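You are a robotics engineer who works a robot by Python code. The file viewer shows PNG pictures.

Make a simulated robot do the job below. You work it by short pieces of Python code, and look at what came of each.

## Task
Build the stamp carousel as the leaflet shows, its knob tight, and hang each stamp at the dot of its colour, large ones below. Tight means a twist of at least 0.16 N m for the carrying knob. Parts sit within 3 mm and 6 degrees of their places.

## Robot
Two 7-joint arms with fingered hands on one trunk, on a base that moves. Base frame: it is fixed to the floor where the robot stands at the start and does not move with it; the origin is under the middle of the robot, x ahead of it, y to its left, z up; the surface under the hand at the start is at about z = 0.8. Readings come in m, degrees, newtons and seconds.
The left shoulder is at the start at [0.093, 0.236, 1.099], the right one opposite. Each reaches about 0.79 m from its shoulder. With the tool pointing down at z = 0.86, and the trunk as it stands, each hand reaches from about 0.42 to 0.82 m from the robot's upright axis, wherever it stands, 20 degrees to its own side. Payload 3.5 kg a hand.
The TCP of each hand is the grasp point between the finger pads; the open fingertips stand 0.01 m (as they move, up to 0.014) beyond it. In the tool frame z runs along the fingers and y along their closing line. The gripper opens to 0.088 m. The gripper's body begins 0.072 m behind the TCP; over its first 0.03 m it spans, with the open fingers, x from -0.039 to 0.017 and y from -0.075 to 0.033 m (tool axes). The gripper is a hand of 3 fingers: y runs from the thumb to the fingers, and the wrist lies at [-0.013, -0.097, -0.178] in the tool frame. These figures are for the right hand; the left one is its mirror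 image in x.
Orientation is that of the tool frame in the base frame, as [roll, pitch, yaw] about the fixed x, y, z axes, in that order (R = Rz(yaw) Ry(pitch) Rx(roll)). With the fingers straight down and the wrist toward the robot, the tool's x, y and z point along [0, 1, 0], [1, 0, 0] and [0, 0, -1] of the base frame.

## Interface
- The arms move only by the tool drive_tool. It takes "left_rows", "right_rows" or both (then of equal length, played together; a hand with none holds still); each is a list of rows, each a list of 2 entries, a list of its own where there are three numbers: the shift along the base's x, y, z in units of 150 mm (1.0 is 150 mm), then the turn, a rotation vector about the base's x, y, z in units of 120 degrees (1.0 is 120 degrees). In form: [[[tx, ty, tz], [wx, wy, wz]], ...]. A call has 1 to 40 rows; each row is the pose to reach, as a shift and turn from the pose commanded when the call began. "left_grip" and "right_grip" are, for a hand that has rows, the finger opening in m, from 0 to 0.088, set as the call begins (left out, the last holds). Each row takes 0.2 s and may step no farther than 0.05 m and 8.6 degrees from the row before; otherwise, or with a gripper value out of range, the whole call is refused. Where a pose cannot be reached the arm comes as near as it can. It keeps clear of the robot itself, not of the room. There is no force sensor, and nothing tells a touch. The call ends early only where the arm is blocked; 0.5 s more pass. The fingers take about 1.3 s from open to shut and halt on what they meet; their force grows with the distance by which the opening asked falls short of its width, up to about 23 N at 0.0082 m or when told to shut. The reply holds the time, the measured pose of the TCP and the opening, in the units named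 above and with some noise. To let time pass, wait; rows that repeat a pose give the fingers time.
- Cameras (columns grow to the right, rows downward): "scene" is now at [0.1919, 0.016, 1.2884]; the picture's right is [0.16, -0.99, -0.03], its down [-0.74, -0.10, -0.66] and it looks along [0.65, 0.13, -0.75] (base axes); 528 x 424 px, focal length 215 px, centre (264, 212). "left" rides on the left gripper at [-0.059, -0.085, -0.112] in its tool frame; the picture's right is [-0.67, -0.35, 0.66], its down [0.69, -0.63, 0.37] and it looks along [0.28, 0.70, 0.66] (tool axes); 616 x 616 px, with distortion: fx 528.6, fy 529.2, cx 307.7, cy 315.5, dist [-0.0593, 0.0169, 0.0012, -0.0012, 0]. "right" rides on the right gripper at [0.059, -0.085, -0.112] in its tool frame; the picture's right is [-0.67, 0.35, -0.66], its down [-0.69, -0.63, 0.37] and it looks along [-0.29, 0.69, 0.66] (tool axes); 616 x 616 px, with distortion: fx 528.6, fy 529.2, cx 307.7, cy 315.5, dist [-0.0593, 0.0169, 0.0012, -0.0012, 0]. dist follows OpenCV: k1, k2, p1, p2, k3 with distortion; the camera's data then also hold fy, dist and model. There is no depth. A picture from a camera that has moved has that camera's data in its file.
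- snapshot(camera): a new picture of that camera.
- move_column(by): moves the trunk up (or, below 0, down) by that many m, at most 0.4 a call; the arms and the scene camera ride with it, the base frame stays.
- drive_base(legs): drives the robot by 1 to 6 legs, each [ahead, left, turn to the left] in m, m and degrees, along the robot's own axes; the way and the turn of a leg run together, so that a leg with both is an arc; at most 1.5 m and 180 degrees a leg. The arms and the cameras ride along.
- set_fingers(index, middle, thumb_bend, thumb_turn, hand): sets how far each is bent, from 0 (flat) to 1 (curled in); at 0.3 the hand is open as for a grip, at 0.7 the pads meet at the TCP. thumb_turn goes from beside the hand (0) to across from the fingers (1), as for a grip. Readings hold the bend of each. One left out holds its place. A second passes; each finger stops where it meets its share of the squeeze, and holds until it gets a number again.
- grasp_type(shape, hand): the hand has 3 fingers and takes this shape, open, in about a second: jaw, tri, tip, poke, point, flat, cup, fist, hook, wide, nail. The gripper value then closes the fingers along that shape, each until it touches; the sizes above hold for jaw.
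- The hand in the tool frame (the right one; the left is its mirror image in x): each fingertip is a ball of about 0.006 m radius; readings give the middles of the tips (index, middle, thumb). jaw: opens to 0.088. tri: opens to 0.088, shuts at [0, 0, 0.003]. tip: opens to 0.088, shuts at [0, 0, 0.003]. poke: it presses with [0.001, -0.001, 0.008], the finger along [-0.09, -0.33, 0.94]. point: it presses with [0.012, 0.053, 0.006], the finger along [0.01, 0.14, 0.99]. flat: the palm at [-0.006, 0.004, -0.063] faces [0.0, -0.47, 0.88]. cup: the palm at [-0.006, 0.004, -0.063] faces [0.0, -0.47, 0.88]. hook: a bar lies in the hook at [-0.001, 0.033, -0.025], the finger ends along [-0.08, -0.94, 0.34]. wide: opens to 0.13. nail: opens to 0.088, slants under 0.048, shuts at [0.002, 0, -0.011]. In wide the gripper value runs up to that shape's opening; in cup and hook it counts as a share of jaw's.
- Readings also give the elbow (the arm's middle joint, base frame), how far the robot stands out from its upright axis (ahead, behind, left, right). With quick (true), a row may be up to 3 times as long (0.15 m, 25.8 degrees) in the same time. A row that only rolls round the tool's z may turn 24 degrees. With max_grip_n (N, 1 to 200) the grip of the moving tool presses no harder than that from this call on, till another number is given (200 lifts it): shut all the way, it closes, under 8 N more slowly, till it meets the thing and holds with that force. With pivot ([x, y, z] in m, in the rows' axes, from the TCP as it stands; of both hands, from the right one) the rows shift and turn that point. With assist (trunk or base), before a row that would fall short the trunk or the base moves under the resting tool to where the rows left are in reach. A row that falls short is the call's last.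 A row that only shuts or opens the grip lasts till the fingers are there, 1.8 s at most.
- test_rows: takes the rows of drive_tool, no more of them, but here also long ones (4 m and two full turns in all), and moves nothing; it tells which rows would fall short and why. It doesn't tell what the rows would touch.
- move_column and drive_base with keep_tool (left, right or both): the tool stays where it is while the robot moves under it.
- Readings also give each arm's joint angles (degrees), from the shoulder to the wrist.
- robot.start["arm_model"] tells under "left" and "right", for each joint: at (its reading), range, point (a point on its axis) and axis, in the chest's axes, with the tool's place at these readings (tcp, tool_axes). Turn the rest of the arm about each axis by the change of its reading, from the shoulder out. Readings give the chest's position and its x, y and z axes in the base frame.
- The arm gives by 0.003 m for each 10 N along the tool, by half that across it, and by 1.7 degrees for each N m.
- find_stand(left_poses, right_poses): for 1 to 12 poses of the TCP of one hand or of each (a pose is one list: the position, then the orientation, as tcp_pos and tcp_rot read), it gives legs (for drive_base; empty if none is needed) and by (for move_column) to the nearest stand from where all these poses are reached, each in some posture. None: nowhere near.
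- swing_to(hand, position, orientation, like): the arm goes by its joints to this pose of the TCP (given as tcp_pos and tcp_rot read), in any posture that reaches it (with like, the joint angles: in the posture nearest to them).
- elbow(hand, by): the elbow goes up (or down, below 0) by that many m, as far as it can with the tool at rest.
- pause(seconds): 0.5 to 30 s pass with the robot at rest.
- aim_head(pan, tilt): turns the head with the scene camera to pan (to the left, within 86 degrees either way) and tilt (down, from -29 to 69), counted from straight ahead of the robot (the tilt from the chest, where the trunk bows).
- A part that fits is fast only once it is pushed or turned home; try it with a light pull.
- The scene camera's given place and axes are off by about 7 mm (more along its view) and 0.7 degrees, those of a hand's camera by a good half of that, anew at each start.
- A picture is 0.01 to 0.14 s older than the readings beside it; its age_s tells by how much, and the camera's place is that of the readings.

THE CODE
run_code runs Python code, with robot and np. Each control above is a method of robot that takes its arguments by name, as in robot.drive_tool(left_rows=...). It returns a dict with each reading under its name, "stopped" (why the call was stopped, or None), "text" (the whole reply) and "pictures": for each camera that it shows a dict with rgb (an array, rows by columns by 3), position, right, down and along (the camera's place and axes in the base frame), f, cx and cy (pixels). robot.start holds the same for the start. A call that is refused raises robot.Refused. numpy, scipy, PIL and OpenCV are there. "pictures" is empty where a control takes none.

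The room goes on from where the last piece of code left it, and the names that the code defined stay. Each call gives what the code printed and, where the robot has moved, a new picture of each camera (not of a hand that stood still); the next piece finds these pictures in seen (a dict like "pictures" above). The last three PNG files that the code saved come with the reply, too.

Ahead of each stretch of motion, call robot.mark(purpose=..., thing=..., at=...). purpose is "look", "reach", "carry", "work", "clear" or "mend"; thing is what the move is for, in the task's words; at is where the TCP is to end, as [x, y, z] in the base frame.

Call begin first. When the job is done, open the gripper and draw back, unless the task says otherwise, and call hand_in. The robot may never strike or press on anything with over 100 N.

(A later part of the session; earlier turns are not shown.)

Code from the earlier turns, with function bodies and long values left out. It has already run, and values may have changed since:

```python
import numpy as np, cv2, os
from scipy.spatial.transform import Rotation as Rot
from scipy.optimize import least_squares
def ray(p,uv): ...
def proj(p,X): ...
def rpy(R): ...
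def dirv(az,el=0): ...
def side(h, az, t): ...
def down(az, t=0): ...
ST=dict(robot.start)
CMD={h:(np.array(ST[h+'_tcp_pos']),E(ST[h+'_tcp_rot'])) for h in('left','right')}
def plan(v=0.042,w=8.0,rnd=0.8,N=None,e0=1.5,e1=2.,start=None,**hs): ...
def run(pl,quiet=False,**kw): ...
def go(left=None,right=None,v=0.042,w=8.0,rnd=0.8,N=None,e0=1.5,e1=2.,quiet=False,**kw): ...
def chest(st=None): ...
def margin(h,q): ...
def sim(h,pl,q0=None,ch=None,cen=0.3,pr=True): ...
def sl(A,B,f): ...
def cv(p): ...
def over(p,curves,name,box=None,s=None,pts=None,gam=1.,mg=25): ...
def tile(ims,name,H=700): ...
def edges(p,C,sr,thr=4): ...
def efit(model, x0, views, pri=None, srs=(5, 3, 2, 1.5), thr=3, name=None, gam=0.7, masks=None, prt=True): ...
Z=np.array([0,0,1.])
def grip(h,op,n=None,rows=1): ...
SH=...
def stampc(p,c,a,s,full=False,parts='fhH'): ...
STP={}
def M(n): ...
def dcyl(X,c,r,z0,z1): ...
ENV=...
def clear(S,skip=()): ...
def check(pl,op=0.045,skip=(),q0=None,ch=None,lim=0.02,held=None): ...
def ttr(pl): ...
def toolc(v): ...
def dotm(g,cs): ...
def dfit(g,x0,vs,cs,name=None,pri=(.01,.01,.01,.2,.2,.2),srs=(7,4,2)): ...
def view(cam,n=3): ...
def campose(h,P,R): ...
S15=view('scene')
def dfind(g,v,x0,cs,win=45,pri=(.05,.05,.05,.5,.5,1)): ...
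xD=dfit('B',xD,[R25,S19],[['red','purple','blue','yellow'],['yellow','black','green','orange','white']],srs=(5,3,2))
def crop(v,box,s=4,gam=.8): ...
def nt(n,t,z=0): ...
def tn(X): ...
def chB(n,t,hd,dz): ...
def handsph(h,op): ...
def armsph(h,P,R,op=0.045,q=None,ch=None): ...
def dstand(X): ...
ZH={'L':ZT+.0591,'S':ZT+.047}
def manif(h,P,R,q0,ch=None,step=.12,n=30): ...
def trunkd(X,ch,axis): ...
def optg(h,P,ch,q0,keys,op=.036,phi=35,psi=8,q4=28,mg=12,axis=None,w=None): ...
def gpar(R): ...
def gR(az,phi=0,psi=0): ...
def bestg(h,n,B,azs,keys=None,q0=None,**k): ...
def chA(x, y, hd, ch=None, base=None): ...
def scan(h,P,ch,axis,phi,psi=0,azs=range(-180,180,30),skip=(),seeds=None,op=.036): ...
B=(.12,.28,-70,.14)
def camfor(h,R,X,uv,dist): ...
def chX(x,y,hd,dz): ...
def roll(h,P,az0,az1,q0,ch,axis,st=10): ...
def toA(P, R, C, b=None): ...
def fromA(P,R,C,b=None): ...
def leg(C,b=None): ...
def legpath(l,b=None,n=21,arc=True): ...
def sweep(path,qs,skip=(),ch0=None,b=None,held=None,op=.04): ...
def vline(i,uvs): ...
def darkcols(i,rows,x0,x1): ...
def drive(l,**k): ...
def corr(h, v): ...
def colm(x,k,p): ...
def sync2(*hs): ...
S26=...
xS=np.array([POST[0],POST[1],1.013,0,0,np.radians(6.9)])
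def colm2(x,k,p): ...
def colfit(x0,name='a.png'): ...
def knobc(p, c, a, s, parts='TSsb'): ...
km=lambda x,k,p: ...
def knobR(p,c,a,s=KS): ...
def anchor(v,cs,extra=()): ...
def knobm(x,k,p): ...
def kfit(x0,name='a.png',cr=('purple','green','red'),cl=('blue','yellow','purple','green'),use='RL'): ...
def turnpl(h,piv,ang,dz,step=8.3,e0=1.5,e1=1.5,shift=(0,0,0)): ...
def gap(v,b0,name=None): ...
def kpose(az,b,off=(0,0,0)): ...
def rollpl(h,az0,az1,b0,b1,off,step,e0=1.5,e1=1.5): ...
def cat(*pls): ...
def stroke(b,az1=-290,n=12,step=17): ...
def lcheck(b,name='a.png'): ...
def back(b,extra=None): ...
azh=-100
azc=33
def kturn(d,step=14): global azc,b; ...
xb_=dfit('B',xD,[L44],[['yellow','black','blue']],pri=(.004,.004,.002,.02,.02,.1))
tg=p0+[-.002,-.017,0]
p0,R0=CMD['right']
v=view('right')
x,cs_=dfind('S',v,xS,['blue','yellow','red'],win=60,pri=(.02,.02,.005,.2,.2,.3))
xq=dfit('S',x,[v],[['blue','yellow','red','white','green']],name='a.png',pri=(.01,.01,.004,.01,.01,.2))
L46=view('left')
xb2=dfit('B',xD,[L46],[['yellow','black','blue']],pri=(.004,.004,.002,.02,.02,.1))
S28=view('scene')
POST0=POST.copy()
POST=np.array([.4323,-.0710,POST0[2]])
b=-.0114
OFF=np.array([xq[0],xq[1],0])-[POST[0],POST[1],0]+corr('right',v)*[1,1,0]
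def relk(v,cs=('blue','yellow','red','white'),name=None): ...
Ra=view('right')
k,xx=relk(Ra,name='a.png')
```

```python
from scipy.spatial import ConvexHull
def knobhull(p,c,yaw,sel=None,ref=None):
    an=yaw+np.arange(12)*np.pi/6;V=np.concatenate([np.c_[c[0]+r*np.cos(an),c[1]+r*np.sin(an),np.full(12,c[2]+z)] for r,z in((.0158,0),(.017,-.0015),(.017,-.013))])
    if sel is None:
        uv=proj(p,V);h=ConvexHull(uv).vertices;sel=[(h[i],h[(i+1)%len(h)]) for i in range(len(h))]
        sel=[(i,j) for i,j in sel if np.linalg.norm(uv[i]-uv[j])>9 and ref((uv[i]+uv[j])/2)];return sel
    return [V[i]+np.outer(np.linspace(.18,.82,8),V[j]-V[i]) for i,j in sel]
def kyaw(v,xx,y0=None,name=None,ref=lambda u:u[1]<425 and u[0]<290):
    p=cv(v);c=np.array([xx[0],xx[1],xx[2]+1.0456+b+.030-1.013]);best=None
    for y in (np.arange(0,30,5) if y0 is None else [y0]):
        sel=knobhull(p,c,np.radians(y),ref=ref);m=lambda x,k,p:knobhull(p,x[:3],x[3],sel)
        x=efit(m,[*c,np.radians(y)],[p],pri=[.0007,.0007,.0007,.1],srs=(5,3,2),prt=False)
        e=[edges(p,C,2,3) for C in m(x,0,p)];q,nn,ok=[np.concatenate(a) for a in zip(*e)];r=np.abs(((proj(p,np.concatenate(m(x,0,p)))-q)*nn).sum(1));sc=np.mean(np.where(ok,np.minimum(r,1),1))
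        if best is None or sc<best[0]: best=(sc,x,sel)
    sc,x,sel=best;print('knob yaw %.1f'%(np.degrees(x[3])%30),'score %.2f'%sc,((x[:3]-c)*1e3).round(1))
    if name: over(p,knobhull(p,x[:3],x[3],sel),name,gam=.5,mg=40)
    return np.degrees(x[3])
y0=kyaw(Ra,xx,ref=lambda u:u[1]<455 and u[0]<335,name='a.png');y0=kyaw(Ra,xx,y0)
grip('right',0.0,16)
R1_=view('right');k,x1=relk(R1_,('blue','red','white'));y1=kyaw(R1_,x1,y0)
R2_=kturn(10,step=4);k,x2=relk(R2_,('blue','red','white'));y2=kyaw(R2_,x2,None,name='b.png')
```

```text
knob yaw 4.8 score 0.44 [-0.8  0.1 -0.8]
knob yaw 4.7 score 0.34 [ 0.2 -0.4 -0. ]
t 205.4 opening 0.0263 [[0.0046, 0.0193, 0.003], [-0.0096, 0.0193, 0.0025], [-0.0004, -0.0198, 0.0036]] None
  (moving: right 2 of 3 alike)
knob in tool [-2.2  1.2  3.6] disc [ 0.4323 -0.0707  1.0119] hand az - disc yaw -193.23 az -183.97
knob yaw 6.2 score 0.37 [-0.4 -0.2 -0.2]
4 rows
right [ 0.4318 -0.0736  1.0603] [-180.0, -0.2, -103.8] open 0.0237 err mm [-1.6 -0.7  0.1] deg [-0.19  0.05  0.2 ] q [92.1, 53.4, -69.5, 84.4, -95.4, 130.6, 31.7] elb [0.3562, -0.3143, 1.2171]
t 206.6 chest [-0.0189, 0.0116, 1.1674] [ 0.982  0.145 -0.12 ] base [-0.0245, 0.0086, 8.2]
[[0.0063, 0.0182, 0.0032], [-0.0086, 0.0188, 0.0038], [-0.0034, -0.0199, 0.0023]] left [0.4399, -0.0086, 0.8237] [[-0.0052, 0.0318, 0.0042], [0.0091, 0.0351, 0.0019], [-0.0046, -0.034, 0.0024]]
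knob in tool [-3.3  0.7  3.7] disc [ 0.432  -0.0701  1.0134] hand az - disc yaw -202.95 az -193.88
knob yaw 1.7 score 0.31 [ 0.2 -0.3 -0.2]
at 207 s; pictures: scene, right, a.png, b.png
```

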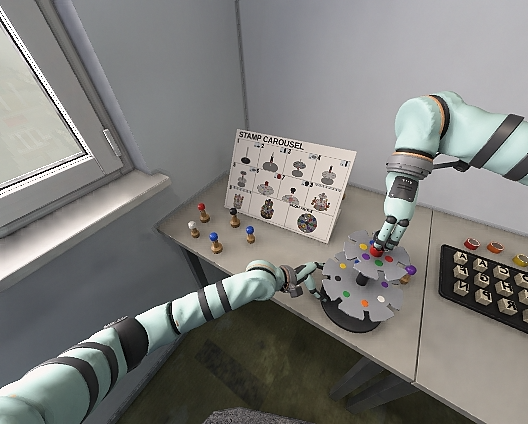

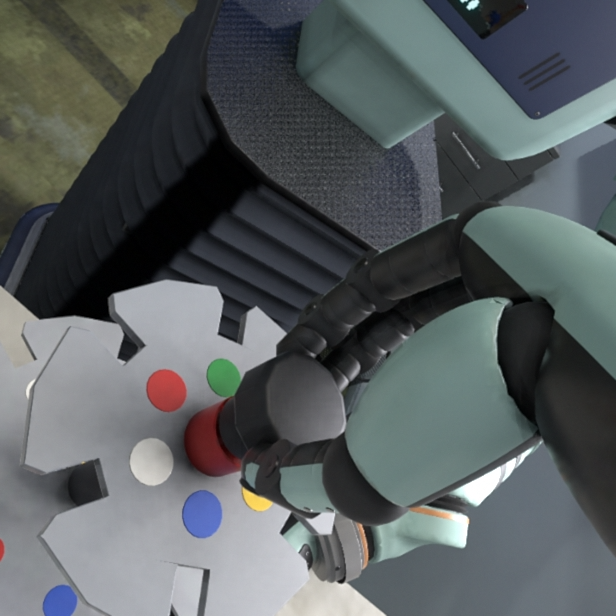

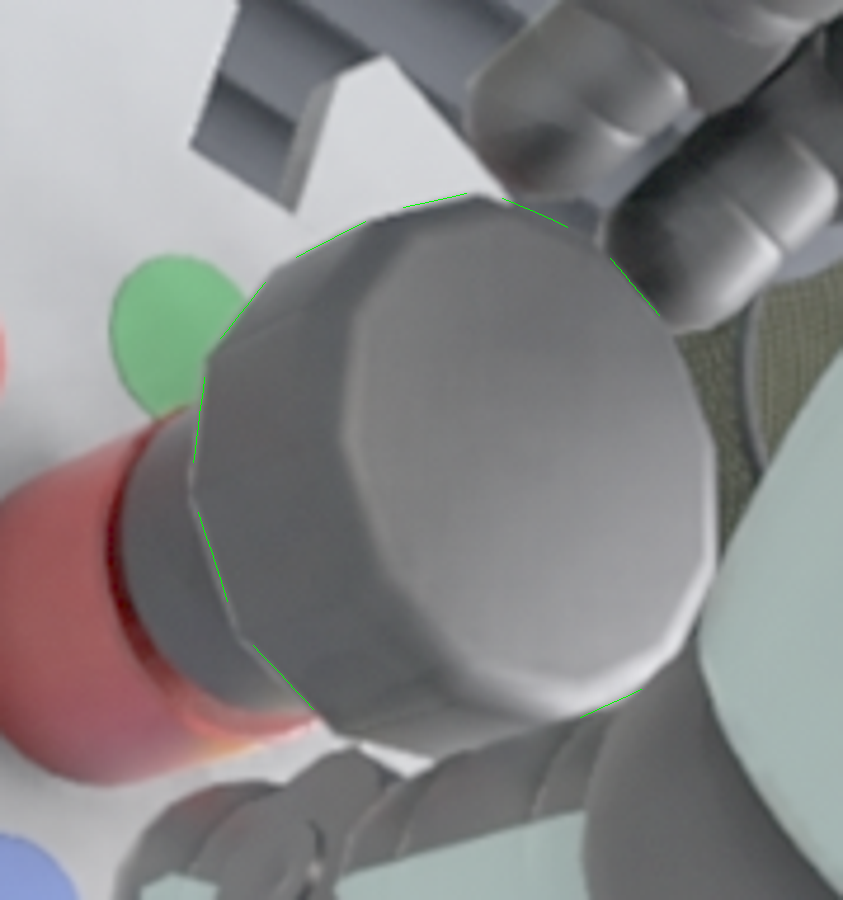

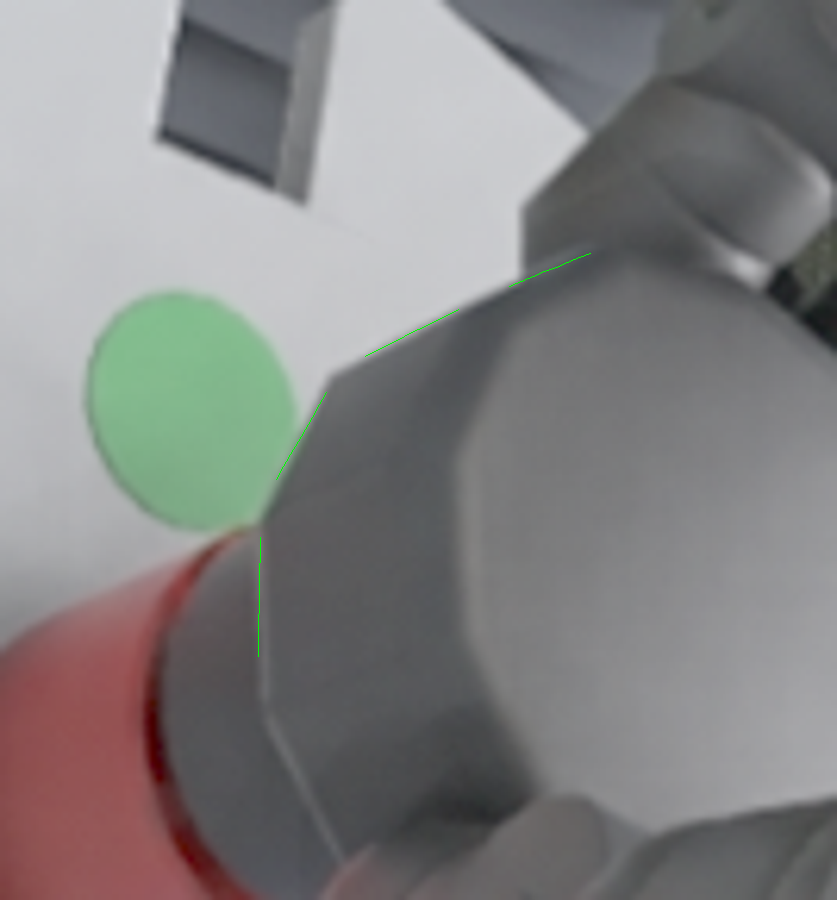

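```python
grip('right',0.0,23)
R3_=view('right');k,x3=relk(R3_,('blue','red','white','green'));y3=kyaw(R3_,x3,2)
R4_=kturn(6,step=3);k,x4=relk(R4_,('blue','red','white','green'));y4=kyaw(R4_,x4,None,name='b.png')
```

```text
t 207.2 opening 0.0226 [[0.0053, 0.0189, 0.0031], [-0.0086, 0.0188, 0.0038], [-0.0015, -0.0193, 0.0022]] None
  (moving: right 2 of 3 alike)
knob in tool [-3.3  0.8  3.6] disc [ 0.432  -0.0701  1.0134] hand az - disc yaw -202.90 az -193.80
knob yaw 1.8 score 0.32 [ 0.2 -0.3 -0.2]
4 rows
right [ 0.4315 -0.0735  1.0607] [-179.9, -0.2, -109.6] open 0.0226 err mm [-1.6 -0.7  0.5] deg [-0.22 -0.03  0.4 ] q [89.8, 54.5, -66.4, 85.8, -94.1, 127.1, 39.4] elb [0.3537, -0.3206, 1.2108]
t 208.4 chest [-0.0192, 0.0115, 1.1673] [ 0.982  0.145 -0.119] base [-0.0245, 0.0086, 8.2]
  (moving: right 1 of 3 alike)
[[0.0053, 0.0189, 0.0031], [-0.01, 0.0191, 0.0046], [-0.0015, -0.0193, 0.0022]] left [0.4398, -0.0086, 0.8238] [[-0.0052, 0.0318, 0.0042], [0.0078, 0.0354, 0.0025], [-0.0046, -0.034, 0.0024]]
knob in tool [-3.6  0.9  3.8] disc [ 0.4312 -0.0699  1.012 ] hand az - disc yaw -207.95 az -199.59
knob yaw 5.3 score 0.26 [ 0.3 -0.6 -0.1]
at 208 s; pictures: scene, right, b.png
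```

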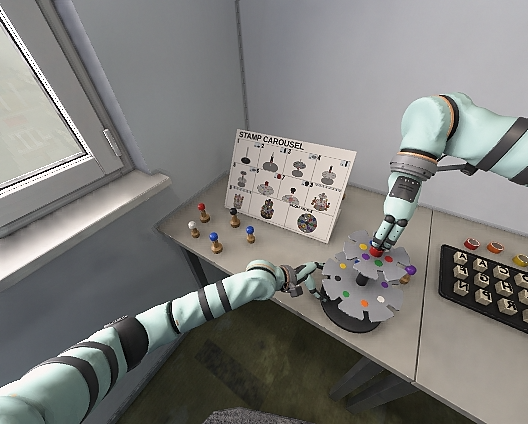

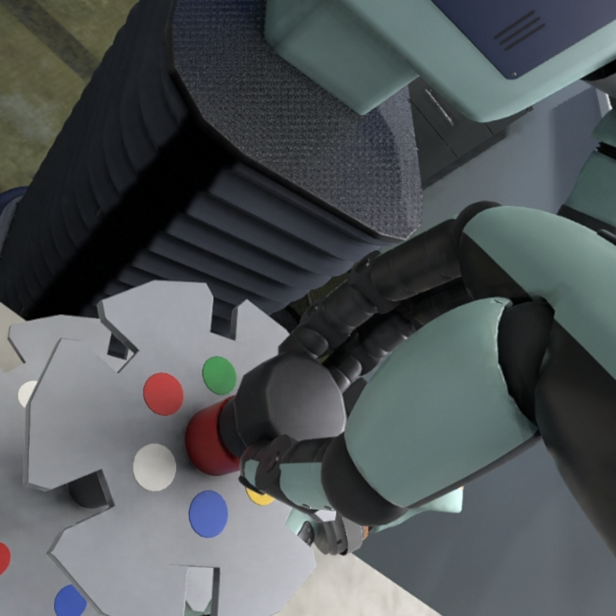

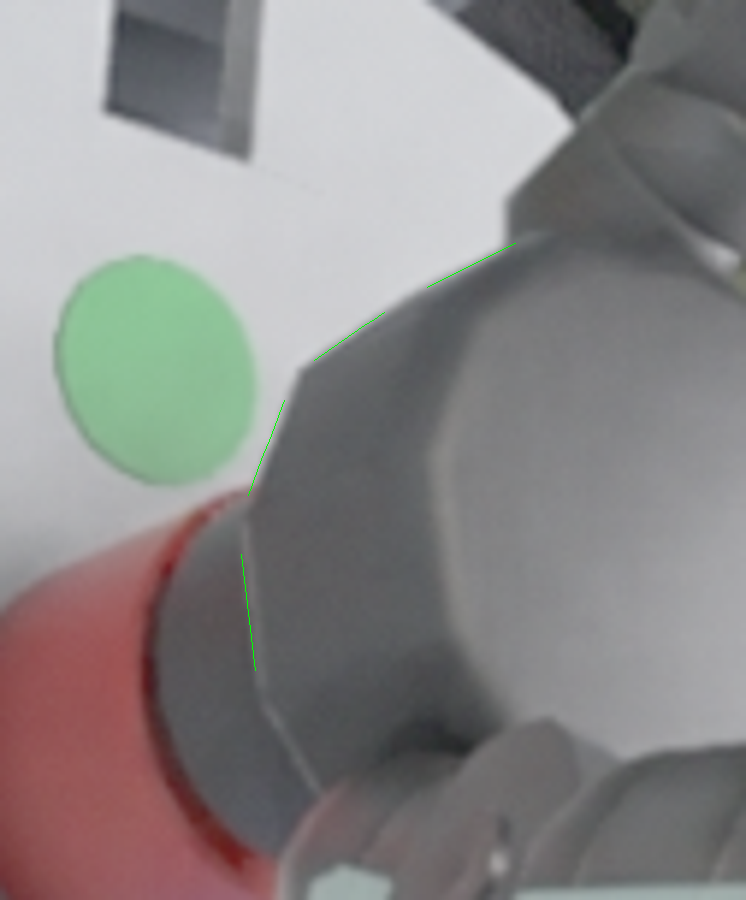

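```python
tile([crop(v,(215,335,315,465),5,.5) for v in(Ra,R1_,R2_,R4_)],'a.png',650)
```

```text
at 208 s; pictures: a.png
```

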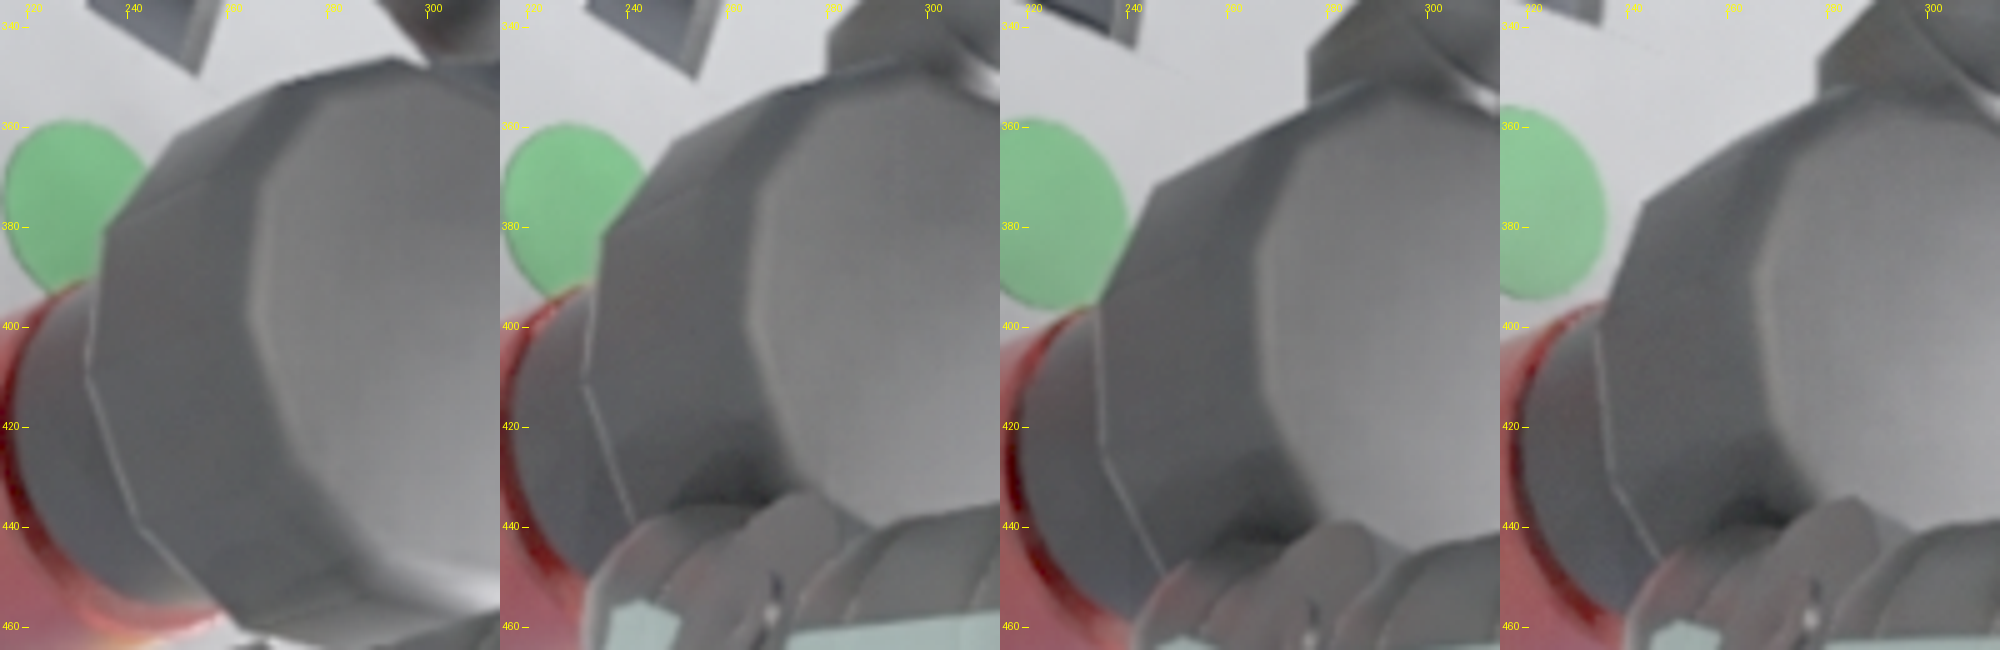

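```python
Rb4=view('right',5)
robot.mark(purpose='clear',thing='knob',at=[float(a) for a in CMD['right'][0]+[0,0,.05]])
grip('right',.047,200);print(ST['right_tcp_rot'],ST['right_tcp_pos'])
Raf=view('right',5)
def relrot(va,vb,mask):
    ga,gb=[cv2.cvtColor(v['rgb'],cv2.COLOR_RGB2GRAY) for v in(va,vb)];ga,gb=[(255*(g/255.)**.5).astype(np.uint8) for g in(ga,gb)]
    pa=cv2.goodFeaturesToTrack(ga,300,.01,8,mask=mask);pb,s,e=cv2.calcOpticalFlowPyrLK(ga,gb,pa,None,winSize=(21,21),maxLevel=2)
    ok=s[:,0]==1;return pa[ok,0],pb[ok,0]
m=np.zeros((616,616),np.uint8);m[:200,:]=255;m[:270,:300]=255;m[:310,:100]=255;m[440:,470:]=0;m[520:,380:560]=255
pa,pb=relrot(Rb4,Raf,m);p=cv(Rb4);da=ray(p,pa);db=ray(p,pb)
# depth of each feature: floor, or the trunk (cylinder of 0.2 m)
def depth_(d):
    o=p['position'];out=[]
    for u in d:
        A=u[:2]@u[:2];Bq=(o[:2]-[-.0245,.0086])@u[:2];Cq=((o[:2]-[-.0245,.0086])**2).sum()-.2**2;D_=Bq*Bq-A*Cq
        out.append((-Bq-np.sqrt(D_))/A if D_>0 else min(2,-o[2]/u[2]))
    return np.array(out)
X=p['position']+da*depth_(da)[:,None];t0_=toolc(Rb4)[0]
def res(e):
    R=Rot.from_rotvec(e[3:]);c=t0_+e[:3]+R.apply(p['position']-t0_);d=R.inv().apply(X-c);d/=np.linalg.norm(d,axis=1)[:,None];return np.r_[((d-db)*528/.2).ravel(),e[:3]/.002]
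s=least_squares(res,np.zeros(6),loss='cauchy');print(len(pa),'shift mm',(s.x[:3]*1e3).round(2),'rot deg',np.degrees(s.x[3:]).round(3),'sd',np.degrees(np.sqrt(np.diag(np.linalg.inv(s.jac.T@s.jac)))[3:]).round(3),np.median(np.abs(s.fun))*.2)
k,x5=relk(Raf,('blue','red','white','green'));k,x4=relk(Rb4,('blue','red','white','green'))
tile([crop(v,(215,335,315,465),5,.5) for v in(Rb4,Raf)],'a.png',650)
```

```text
(moving: right 2 of 5 alike)
t 209.8 opening 0.0472 [[0.0046, 0.0288, 0.0032], [-0.0097, 0.0304, 0.0041], [0.0, -0.0312, 0.0029]] None
[-179.8, -0.1, -110.2] [0.4321, -0.0735, 1.0606]
  (moving: right 3 of 5 alike)
296 shift mm [ 1.3  -0.17 -0.91] rot deg [ 0.05   0.105 -0.759] sd [0.023 0.028 0.026] 3.9564678401005597
knob in tool [-1.7  1.3  3.2] disc [ 0.4306 -0.0708  1.0121] hand az - disc yaw -208.57 az -200.13
knob in tool [-3.6  0.9  3.8] disc [ 0.4312 -0.0699  1.012 ] hand az - disc yaw -207.94 az -199.59
at 210 s; pictures: scene, right, a.png
```

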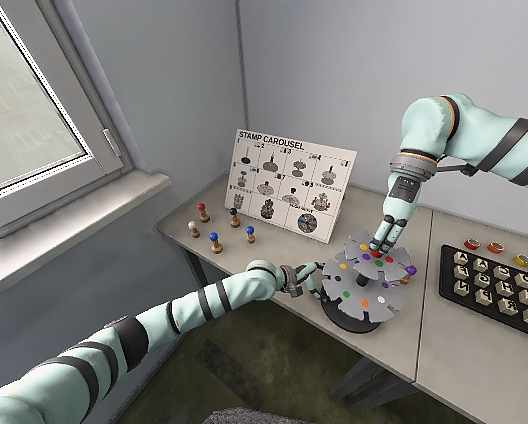

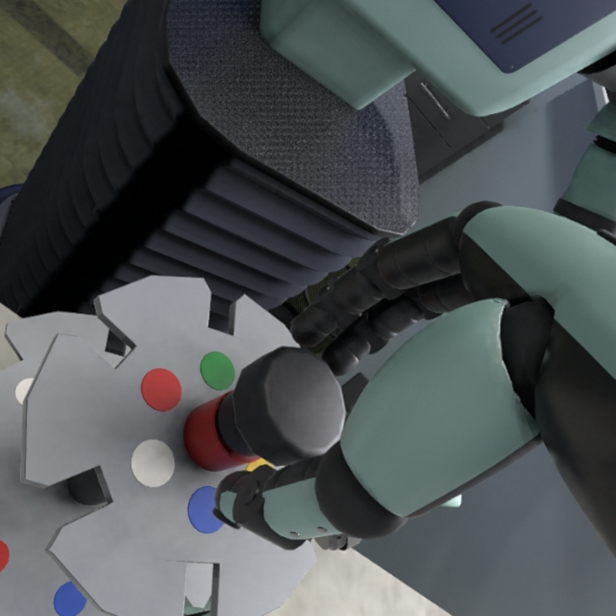

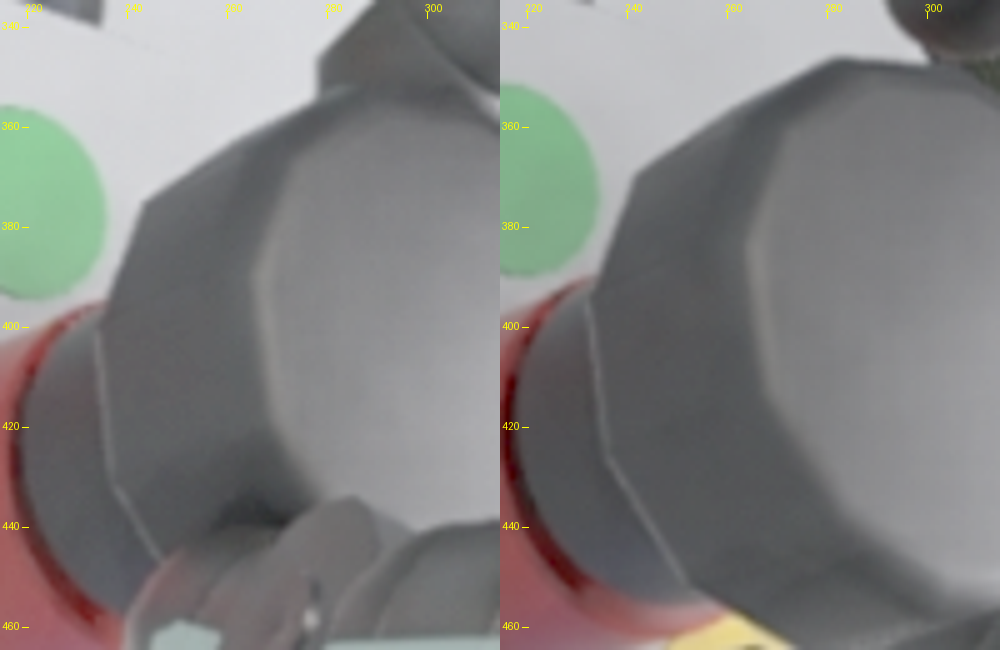

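```python
POST=np.array([.4317,-.0708,POST0[2]]);xS[:2]=POST[:2];xS[5]=np.radians(8.5);xD[:2]=POST[:2]
ENV['knob']=lambda X:dcyl(X,POST,.017,1.033,1.0645)
RSL={'L':.0745,'S':.0455};ZP={'L':.901,'S':1.013}
def slotp(sz,al,r=None): return np.array([*POST[:2],0])+dirv(al)*(r or RSL[sz])+Z*ZP[sz]
def gW(h,az,ph,ps=0): # az: base-frame direction of the fingers' side; ph>0 leans the hand away from its camera
    return down(az,ps)*Rot.from_euler('y',-ph if h=='left' else ph,degrees=True)
print(rpy(gW('left',0,20)),rpy(side('left',-90,70)),rpy(gW('right',0,20)),rpy(side('right',90,70)))
ihS={'left':np.array([.0015,0,.003]),'right':np.array([-.0015,0,.003])}
def handclr(h,sz,al,az,ph,ps=0,op=.034,dz=.0105):
    R=gW(h,az,ph,ps);P=slotp(sz,al)+Z*dz-R.apply(ihS[h]);S=armsph(h,P,R,op)
    d={k:(ENV[k](S[:,:3])-S[:,3]).min() for k in(('discS','tubeL2','knob') if sz=='L' else('knob','collar'))}
    d['nb']=min((dcyl(S[:,:3],slotp(sz,al+s*(45 if sz=='L' else 60)),.0125,ZP[sz],ZP[sz]+.017)-S[:,3]).min() for s in(1,-1));return d
print('left hand, lower disc: rows lean, columns az-al')
cols=list(range(-180,180,15));print('     ',' '.join('%4d'%c for c in cols))
for ph,ps in((-25,0),(-15,0),(0,0),(0,10),(8,0),(15,0),(15,8),(22,0),(30,0)):
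    print('%3d %2d'%(ph,ps),' '.join('%4d'%(min(handclr('left','L',0,c,ph,ps).values())*1e3) for c in cols))
print('upper')
for ph,ps in((-15,0),(0,0),(15,0)):
    print('%3d %2d'%(ph,ps),' '.join('%4d'%(min(handclr('left','S',0,c,ph,ps).values())*1e3) for c in cols))
```

```text
[180.  20.  90.] [180.  20.  90.] [180. -20.  90.] [180. -20.  90.]
left hand, lower disc: rows lean, columns az-al
      -180 -165 -150 -135 -120 -105  -90  -75  -60  -45  -30  -15    0   15   30   45   60   75   90  105  120  135  150  165
-25  0  -10  -10  -10  -10  -15  -27  -32  -32  -32  -45  -45  -32  -32  -31  -19   -7    3   12   14   12    8    2   -2   -8
-15  0  -11  -11  -11  -11  -10  -15  -24  -27  -27  -27  -43  -43  -32  -27  -27  -23  -14   -4    0   -2   -6  -10  -11  -11
  0  0   -9   -9   -9   -9   -8   -6   -3  -10  -19  -25  -26  -30  -40  -42  -32  -26  -26  -26  -20  -11   -9   -9   -9   -9
  0 10   -3   -3   -4   -4   -4   -4   -4   -5  -18  -33  -35  -35  -41  -41  -35  -35  -35  -25  -11  -11  -11  -11   -9   -5
  8  0   -8   -8   -7   -3    0    5    8    3   -5  -16  -26  -29  -29  -43  -48  -34  -29  -29  -29  -21  -11   -8   -8   -8
 15  0   -7   -5    0    5   11   12   13   14    6   -4  -16  -30  -33  -33  -45  -45  -33  -33  -33  -29  -16   -7   -7   -7
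 15  8   -2    2    6   11   13   15   15   12    1   -5  -20  -36  -36  -36  -36  -36  -36  -36  -33  -17   -8   -8   -8   -6
 22  0   -3    1    8    8   11   12   14   14   13    7   -5  -21  -35  -37  -37  -39  -37  -37  -37  -35  -19   -5   -3   -3
 30  0    4    9    6    6   11   13   15   14   13   12    8   -9  -23  -31  -31  -36  -44  -33  -31  -28  -19   -3    1    1
upper
-15  0   -9   -9  -13  -10   -4    0    0    2    0   -7   -8   -9   -5    1    4    2    2    5    3    2    2    0   -1   -7
  0  0   -6  -10   -7   -2    2    0    2    3    2    3   -2   -6   -7   -5    0    3    2    4    1    0    2   -2   -8  -10
 15  0   -9   -6   -1    0    2    2    4    4    2    3    4    0   -6   -8   -8   -4    2    3    0    0   -4  -10  -13   -9
at 210 s; pictures: none, as the robot has not moved
```

```python
def slotscan(h,sz,ch,axis,als,ph,seeds,offs=(-120,-90,-65),skip=()):
    for al in als:
        out=[]
        for o in offs:
            az=al+(o if h=='left' else -o);R=gW(h,az,ph);P=slotp(sz,al)+Z*.0105-R.apply(ihS[h]);best={}
            for s in seeds:
                for q in manif(h,P,R,s,ch,.3,7):
                    A=armsph(h,P,R,.034,q,ch);c=clear(A[len(handsph(h,.034)):],('table',)+tuple(skip));c['trunk']=(trunkd(A[:-7,:3],ch,axis)-A[:-7,3]).min();k=min(c,key=c.get)
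                    mg=min(margin(h,q).min(),q[3]-15);sc=min(c[k]*1e3,30)+min(mg,25);br=int(np.sign(q[5]))
                    if c[k]>.015 and mg>8 and (br not in best or sc>best[br][0]): best[br]=(sc,q,c[k],k)
            for br,(sc,q,d,k) in best.items(): out.append('%d:%s'%(az,q.round().astype(int).tolist()))
        print(al,' '.join(out))
sL=[[35,25,8,110,62,-120,50],[80,90,-30,116,122,-108,81],[40,30,-50,92,55,-36,58],[80,50,-117,80,-103,99,-9],[60,60,-100,80,120,-30,-30]]
sR=[np.array(s)*[1,1,1,1,-1,-1,-1] for s in sL]
ax=np.array([-.0245,.0086,0])
print('left A2');slotscan('left','L',None,ax,range(8,200,22),20,sL)
print('right A2');slotscan('right','L',None,ax,range(143,370,22),20,sR,skip=('Lgreen',))
B=(.10,.28,-70,.14);print('left B');slotscan('left','L',chB(*B),nt(*B[:2]),range(-130,180,22),18,sL)
```

```text
left A2
Traceback (most recent call last):
  File "code166", line 16, in <module>
    print('left A2');slotscan('left','L',None,ax,range(8,200,22),20,sL)
                     ~~~~~~~~^^^^^^^^^^^^^^^^^^^^^^^^^^^^^^^^^^^^^^^^^^
  File "code166", line 8, in slotscan
    A=armsph(h,P,R,.034,q,ch);c=clear(A[len(handsph(h,.034)):],('table',)+tuple(skip));c['trunk']=(trunkd(A[:-7,:3],ch,axis)-A[:-7,3]).min();k=min(c,key=c.get)
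                                                                                                   ~~~~~~^^^^^^^^^^^^^^^^^^^
  File "code104", line 3, in trunkd
    c,R=ch;zr=c[2]-.18
    ^^^
TypeError: cannot unpack non-iterable NoneType object
at 210 s; pictures: none, as the robot has not moved
```

```python
print('left A2');slotscan('left','L',chest(),ax,range(8,200,22),20,sL)
print('right A2');slotscan('right','L',chest(),ax,range(143,370,22),20,sR,skip=('Lgreen',))
B=(.10,.28,-70,.14);print('left B');slotscan('left','L',chB(*B),nt(*B[:2]),range(-130,180,22),18,sL)
```

```text
left A2
8 -57:[88, 13, -79, 52, 130, -56, -1] -57:[107, 10, -120, 52, -13, 41, 127]
30 -60:[86, 18, -77, 58, 130, -58, -3] -60:[107, 15, -119, 58, -14, 42, 122] -35:[94, 26, -92, 77, 100, -35, 44] -35:[116, 17, -127, 77, 1, 10, 150]
52 -68:[85, 22, -76, 62, 135, -64, -9] -68:[107, 19, -118, 61, -16, 47, 113] -38:[89, 31, -87, 84, 97, -38, 42] -38:[115, 23, -125, 83, -5, 9, 150] -13:[94, 31, -93, 94, 65, -47, 103]
74 -46:[86, 34, -84, 88, 104, -41, 30] -46:[114, 27, -123, 88, -8, 13, 141] -16:[90, 35, -90, 101, 63, -50, 101] 9:[93, 29, -92, 105, 62, -75, 141] 9:[124, 18, -125, 104, -148, 45, -38]
96 -24:[85, 37, -85, 106, 66, -50, 89] 6:[91, 31, -90, 111, 60, -78, 141] 6:[119, 24, -119, 111, -154, 53, -45] 31:[48, 3, -49, 106, 48, -134, 140] 31:[127, 12, -121, 107, -138, 65, -31]
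118 -2:[90, 33, -91, 115, 58, -74, 136] 28:[45, 3, -51, 111, 49, -138, 141] 28:[128, 11, -121, 111, -141, 66, -27] 53:[128, 4, -116, 102, -125, 81, -25]
140 20:[46, 5, -55, 114, 51, -134, 138] 20:[137, 5, -125, 114, -142, 55, -16] 50:[123, 5, -110, 104, -134, 91, -30] 75:[115, 0, -103, 90, -133, 113, -31]
162 42:[124, 3, -109, 105, -137, 89, -32] 72:[111, -3, -97, 88, -144, 122, -38] 97:[106, -9, -93, 71, -149, 141, -40]
184 64:[111, -6, -97, 87, -146, 120, -42] 94:[107, -14, -92, 65, -149, 140, -43]
right A2
143 263:[122, 18, -121, 108, -103, 96, 1] 263:[122, 18, -120, 108, 135, -97, -120] 233:[119, 18, -121, 94, -86, 101, 8] 233:[110, 22, -110, 94, 153, -114, -98] 208:[111, 22, -116, 86, -83, 108, 18]
165 285:[130, 18, -128, 125, -113, 82, 6] 285:[126, 21, -125, 125, 114, -88, -125] 255:[119, 23, -119, 111, -104, 100, 6] 255:[116, 24, -116, 111, 137, -104, -110] 230:[117, 23, -120, 100, -89, 100, 13] 230:[110, 27, -112, 101, 152, -111, -95]
187 277:[128, 22, -129, 126, -112, 83, 9] 277:[129, 22, -129, 126, 116, -82, -124] 252:[118, 27, -120, 115, -105, 99, 9] 252:[117, 28, -119, 115, 136, -101, -109]
209 274:[123, 30, -127, 128, -119, 91, 5] 274:[122, 31, -127, 128, 115, -92, -120]
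231 
253 373:[17, 63, -18, 133, -153, 77, -146] 373:[15, 57, -13, 133, 72, -82, 75]
275 395:[102, 83, -124, 119, -93, 10, -152] 395:[37, 78, -41, 119, 94, -50, 38] 365:[40, 80, -48, 131, -154, 61, -113] 365:[18, 53, -14, 130, 68, -88, 82] 340:[21, 47, -20, 135, 59, -113, 119]
297 417:[75, 78, -86, 102, 138, -42, -15] 417:[99, 75, -118, 102, -33, 32, 125] 387:[81, 84, -95, 117, -115, 25, -135] 387:[96, 82, -114, 117, 70, -17, 64] 362:[51, 79, -59, 127, -154, 60, -108] 362:[22, 47, -14, 125, 67, -93, 83]
319 439:[98, 63, -116, 83, -32, 57, 97] 439:[56, 57, -45, 82, 136, -88, -13] 409:[84, 75, -97, 101, 135, -32, -9] 409:[99, 72, -117, 101, -37, 25, 139] 384:[81, 79, -93, 114, -120, 28, -129] 384:[97, 77, -114, 113, 66, -19, 75]
341 461:[58, 34, -24, 63, 138, -131, -9] 461:[97, 49, -115, 64, -40, 82, 75] 431:[101, 60, -120, 83, -24, 48, 104] 431:[62, 59, -56, 83, 134, -74, -11] 406:[90, 70, -104, 99, 134, -27, -5] 406:[103, 67, -122, 99, -29, 20, 141]
363 483:[70, 27, -35, 44, 149, -146, -20] 483:[94, 34, -111, 45, -58, 107, 52] 453:[64, 42, -45, 66, 139, -104, -17] 453:[98, 48, -116, 66, -33, 73, 84] 428:[98, 58, -115, 84, -30, 44, 114] 428:[69, 59, -67, 84, 135, -64, -10]
left B
-130 -250:[68, 37, -76, 75, 153, -132, -59] -250:[90, 35, -112, 75, -80, 102, 30] -220:[57, 41, -60, 76, 148, -125, -42] -220:[89, 42, -115, 76, -60, 87, 50] -195:[47, 44, -47, 82, 139, -112, -30] -195:[91, 49, -121, 83, -42, 69, 67]
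-108 -228:[58, 39, -58, 70, 152, -137, -44] -228:[91, 39, -120, 70, -62, 94, 37] -198:[43, 37, -32, 76, 140, -134, -23] -198:[86, 50, -113, 76, -52, 79, 63] -173:[50, 57, -57, 86, 138, -85, -32] -173:[88, 58, -119, 86, -34, 56, 80]
-86 -206:[48, 40, -39, 71, 146, -137, -31] -206:[87, 48, -117, 71, -54, 87, 50] -176:[45, 54, -47, 81, 138, -98, -32] -176:[88, 58, -121, 81, -34, 63, 72] -151:[52, 69, -68, 93, 136, -59, -30] -151:[86, 67, -119, 93, -28, 40, 95]
-64 -184:[38, 46, -29, 77, 138, -123, -26] -184:[83, 60, -114, 78, -47, 74, 66] -154:[44, 68, -56, 91, 137, -70, -31] -154:[86, 69, -120, 91, -28, 46, 87] -129:[38, 75, -56, 103, 119, -45, -10] -129:[85, 76, -120, 103, -21, 21, 110]
-42 -162:[38, 66, -46, 88, 139, -84, -33] -162:[80, 72, -112, 89, -40, 57, 83] -132:[34, 78, -52, 102, 126, -49, -18] -132:[84, 80, -121, 103, -21, 26, 103] -107:[23, 80, -45, 114, 88, -35, 26] -107:[87, 83, -127, 114, 141, 2, -30]
-20 -140:[31, 80, -51, 102, 134, -55, -29] -140:[84, 82, -122, 102, -24, 35, 93] -110:[15, 83, -38, 115, 97, -35, 14] -110:[80, 89, -120, 116, -37, 3, 140] -85:[-7, 46, 0, 124, 69, -75, 49] -85:[0, 74, -22, 125, -147, 48, -138]
2 -118:[8, 84, -33, 115, 110, -38, -3] -118:[76, 92, -117, 116, -28, 11, 119] -88:[-13, 51, 1, 127, 71, -69, 45] -88:[-11, 69, -10, 127, -142, 51, -152] -63:[-14, 37, 1, 134, 50, -85, 75]
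24 -96:[-17, 61, -1, 128, 76, -58, 36] -96:[-13, 80, -15, 129, -132, 37, -153]
46 
68 
90 25:[102, 32, -132, 134, -129, 92, 27]
112 47:[99, 33, -123, 124, -112, 93, 31] 47:[97, 35, -121, 124, 124, -96, -92]
134 44:[100, 29, -122, 120, -110, 94, 28] 44:[98, 30, -120, 120, 126, -97, -94] 69:[95, 35, -117, 112, -99, 94, 35] 69:[96, 35, -118, 112, 138, -93, -89]
156 36:[96, 28, -116, 117, -120, 105, 17] 66:[97, 31, -117, 107, -98, 96, 30] 66:[90, 34, -109, 107, 139, -106, -85] 91:[80, 40, -97, 102, 145, -110, -70] 91:[98, 34, -120, 101, -79, 86, 40]
178 58:[99, 27, -119, 102, -99, 97, 21] 58:[90, 31, -108, 103, 139, -111, -91] 88:[80, 37, -96, 95, 148, -115, -73] 88:[99, 30, -122, 94, -78, 90, 32] 113:[73, 42, -88, 92, 149, -110, -61] 113:[94, 38, -117, 92, -71, 86, 46]
at 210 s; pictures: none, as the robot has not moved
```

```python
HG=.007
def gpose(h,n,az,ph,ps=0,xy=None):
    R=gW(h,az,ph,ps);xy=STP[n][:2] if xy is None else xy;return np.array([xy[0],xy[1],ZH[n[0]]+HG])-R.apply(ihS[h]),R
def pre_(g,d=.05): return (g[0]-g[1].apply(Z)*d,g[1])
ENV.pop('post',None)
pL,RL=CMD['left'];pR,RR=CMD['right']
gL=gpose('left','Lblack',-25,20);gRr=gpose('right','Lgreen',-280,20)
wl=[(pL+[0,0,.014],RL,.35),(pL-dirv(azh)*.045+[0,0,.035],RL,.7),((.49,.16,.94),sl(RL,gL[1],.7)),(gL[0]+[-.02,-.01,.075],gL[1]),pre_(gL)]
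wr=[(pR+[0,0,.035],RR,.6),((.53,-.11,1.07),sl(RR,gRr[1],.45)),((.60,-.135,.98),sl(RR,gRr[1],.9)),pre_(gRr)]
pl=plan(left=wl,right=wr);check(pl,op={'left':.042,'right':.042},lim=.035);sim('left',pl,cen=0);Q,_=sim('right',pl,cen=0);ttr(pl)
for h,g,n in(('left',gL,'Lblack'),('right',gRr,'Lgreen')):
    Q,_=sim(h,pl,cen=0,pr=False);check(plan(**{h:[g]},start={h:pre_(g)}),op=.04,q0={h:Q[-1]},lim=.035)
    p=campose(h,*pre_(g));print(proj(p,[STP[n]+[0,0,.068],STP[n]]).round())
```

```text
left 14 rows ikerr 0.0131 margin [ 91.  46.  97.   9.  51.  81. 114.] end [ 75.  31. -23.  19. 105. -83. -15.] {'table': (12, 0), 'base': (0, 0), 'discB': (17, 0)}
right 14 rows ikerr 0.0001 margin [69. 63. 59. 23. 75. 40. 89.] end [ 81.  42. -80.  32. -71.  98.  83.] {'knob': (2, 0), 'collar': (28, 0)}
sim err max 0.0137 min margin [ 90.  46.  97.   9.  39.  84. 114.] end [ 76.  35. -45.  21. 125. -78. -16.]
sim err max 0.0002 min margin [77. 62. 78. 23. 70. 33. 88.] end [ 76.  40. -60.  31. -91. 103.  84.]
14 rows: left hand would fall short: row 14 (row 14: the arm is stretched; short by 0.011 m and 0.0 degrees; the last pose is in reach with the trunk moved by -0.15 m; with assist the robot looks for a place from which the rows are in reach)
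left 3 rows ikerr 0.0131 margin [ 89.  48. 110.   2.  44.  84. 144.] end [ 78.  25. -25.   4. 109. -77. -28.] {'Lblack': (7, 2)}
[[412. 443.]
 [450. 505.]]
right 3 rows ikerr 0.0000 margin [95. 64. 83. 32. 75. 64. 85.] end [ 71.  41. -64.  38. -85.  94.  87.] {'Lgreen': (7, 2)}
[[202. 440.]
 [166. 500.]]
at 210 s; pictures: scene
```

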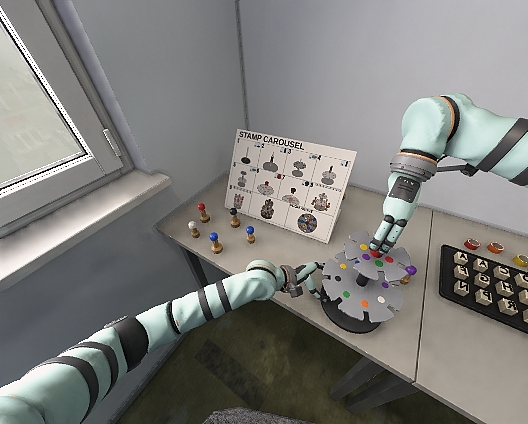

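```python
for n,azs in(('Lblack',(10,25,40)),('Lblue',(-30,0,25)),('Lred',(20,40,55))):
  for az in azs:
    g=gpose('left',n,az,20)
    wl=[(pL+[0,0,.014],RL,.35),(pL-dirv(azh)*.045+[0,0,.035],RL,.7),((.47,.16,.95),sl(RL,g[1],.6)),(pre_(g)[0]+[-.015,-.015,.025],g[1]),pre_(g),g]
    pl=plan(left=wl);print(n,az,end=' ');check(pl,op=.04,lim=.03,skip=('table','base','discB'));Q,_=sim('left',pl,cen=0,pr=False);print('      ',Q[-1].round())
```

```text
Lblack 10 left 16 rows ikerr 0.0000 margin [104.  46.  97.  34.  83.  97.  91.] end [ 58.  41. -39.  59.  77. -57.  42.] {'Lblack': (7, 15)}
       [ 58.  41. -40.  59.  78. -56.  43.]
Lblack 25 left 16 rows ikerr 0.0000 margin [104.  46.  97.  31.  97.  85.  78.] end [ 55.  39. -36.  67.  60. -63.  70.] {'Lblack': (7, 14)}
       [ 55.  40. -37.  67.  60. -63.  70.]
Lblack 40 left 16 rows ikerr 0.0000 margin [103.  46.  97.  29. 104.  71.  66.] end [ 53.  34. -31.  70.  46. -75.  91.] {'Lblack': (7, 14)}
       [ 54.  36. -35.  70.  48. -74.  93.]
Lblue -30 left 15 rows ikerr 0.0000 margin [104.  46.  97.  43.  45.  86. 114.] end [ 44.  50. -28.  73. 113. -78.   0.] {'Lblue': (7, 14)}
       [ 50.  57. -43.  74. 121. -67.  -4.]
Lblue 0 left 15 rows ikerr 0.0000 margin [104.  46.  97.  35.  75. 102.  99.] end [ 41.  61. -39.  93.  84. -54.  43.] {'Lblue': (7, 14)}
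       [ 41.  61. -39.  93.  84. -54.  43.]
Lblue 25 left 15 rows ikerr 0.0000 margin [100.  46.  97.  28.  96.  82.  75.] end [ 34.  54. -30. 102.  58. -71.  85.] {'Lblue': (7, 13)}
       [ 35.  55. -32. 102.  58. -70.  86.]
Lred 20 left 18 rows ikerr 0.0000 margin [104.  46.  97.  32.  81.  90.  83.] end [ 56.  44. -29.  48.  80. -57.  33.] {'sill': (3, 15), 'Lred': (7, 17)}
       [ 56.  45. -32.  48.  81. -55.  33.]
Lred 40 left 19 rows ikerr 0.0000 margin [103.  46.  97.  28. 100.  74.  67.] end [ 52.  42. -26.  59.  55. -64.  70.] {'sill': (13, 17), 'Lred': (7, 17)}
       [ 52.  43. -28.  59.  57. -63.  71.]
Lred 55 left 20 rows ikerr 0.0000 margin [102.  46.  97.  27. 105.  59.  58.] end [ 50.  36. -18.  61.  40. -75.  89.] {'sill': (24, 18), 'Lred': (7, 18)}
       [ 52.  40. -26.  62.  45. -73.  94.]
at 210 s; pictures: none, as the robot has not moved
```

```python
gL=gpose('left','Lblack',15,20)
wl=[(pL+[0,0,.014],RL,.35),(pL-dirv(azh)*.045+[0,0,.035],RL,.7),((.47,.16,.95),sl(RL,gL[1],.6)),(pre_(gL)[0]+[-.015,-.015,.025],gL[1]),pre_(gL)]
pl=plan(left=wl,right=wr);check(pl,op=.042,lim=.03)
robot.mark(purpose='reach',thing='large black stamp and large green stamp',at=[float(a) for a in gL[0]])
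def stm(sz,parts):
    def m(x,k,p):
        a=np.array([x[3],x[4],1.]) if len(x)>3 else Z;a=a/np.linalg.norm(a)
        return stampc(p,np.array(x[:3])-a*SH[sz][6],a,SH[sz],False,parts)
    return m
def handmask(v,grow=3):
    h=v['cam'];st=v['st'];return None
if ttr(pl):
    run(pl,left_grip=.042,right_grip=.042)
    Lv,Rv=view('left'),view('right')
    xl=efit(stm('L','fH'),[*STP['Lblack'][:2],ZH['L']],[cv(Lv)],pri=[.006,.006,.001],srs=(12,8,5,3,2),name='a.png',gam=.5)
    xr=efit(stm('L','fH'),[*STP['Lgreen'][:2],ZH['L']],[cv(Rv)],pri=[.006,.006,.001],srs=(12,8,5,3,2),name='b.png')
```

```text
left 15 rows ikerr 0.0000 margin [104.  46.  97.  33.  88.  93.  86.] end [ 59.  45. -37.  67.  76. -64.  54.] {'table': (11, 0), 'base': (-1, 0), 'discB': (17, 0)}
right 15 rows ikerr 0.0001 margin [69. 63. 58. 22. 75. 40. 89.] end [ 81.  42. -80.  32. -71.  98.  83.] {'knob': (2, 0), 'collar': (27, 0)}
15 rows: every row is in reach
15 rows
left [0.6048 0.355  0.9143] [-179.9, 20.0, 105.1] open 0.0397 err mm [-1.6  0.3 -1.5] deg [-0.02  0.09  0.07] q [58.1, 46.7, -37.6, 68.9, 76.1, -63.7, 55.4] elb [0.2088, 0.4499, 1.0652]
right [ 0.591  -0.1286  0.9153] [-180.0, -20.2, 170.1] open 0.0416 err mm [ 0.8  2.6 -0.5] deg [0.03 0.2  0.1 ] q [75.6, 42.1, -61.0, 35.8, -89.7, 101.4, 86.2] elb [0.3612, -0.2898, 1.1204]
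t 213.9 chest [-0.0162, 0.0125, 1.1678] [ 0.982  0.145 -0.122] base [-0.0245, 0.0086, 8.2]
  (moving: left 2 of 3 alike)
  (moving: right 1 of 3 alike)
fit [0.6086 0.3369 0.8581] sd [0.2  0.06 0.37] n 62 med 0.28 inl 0.73
fit [ 0.5725 -0.1268  0.8581] sd [0.05 0.18 0.35] n 62 med 0.17 inl 0.77
at 214 s; pictures: scene, right, left, a.png, b.png
```

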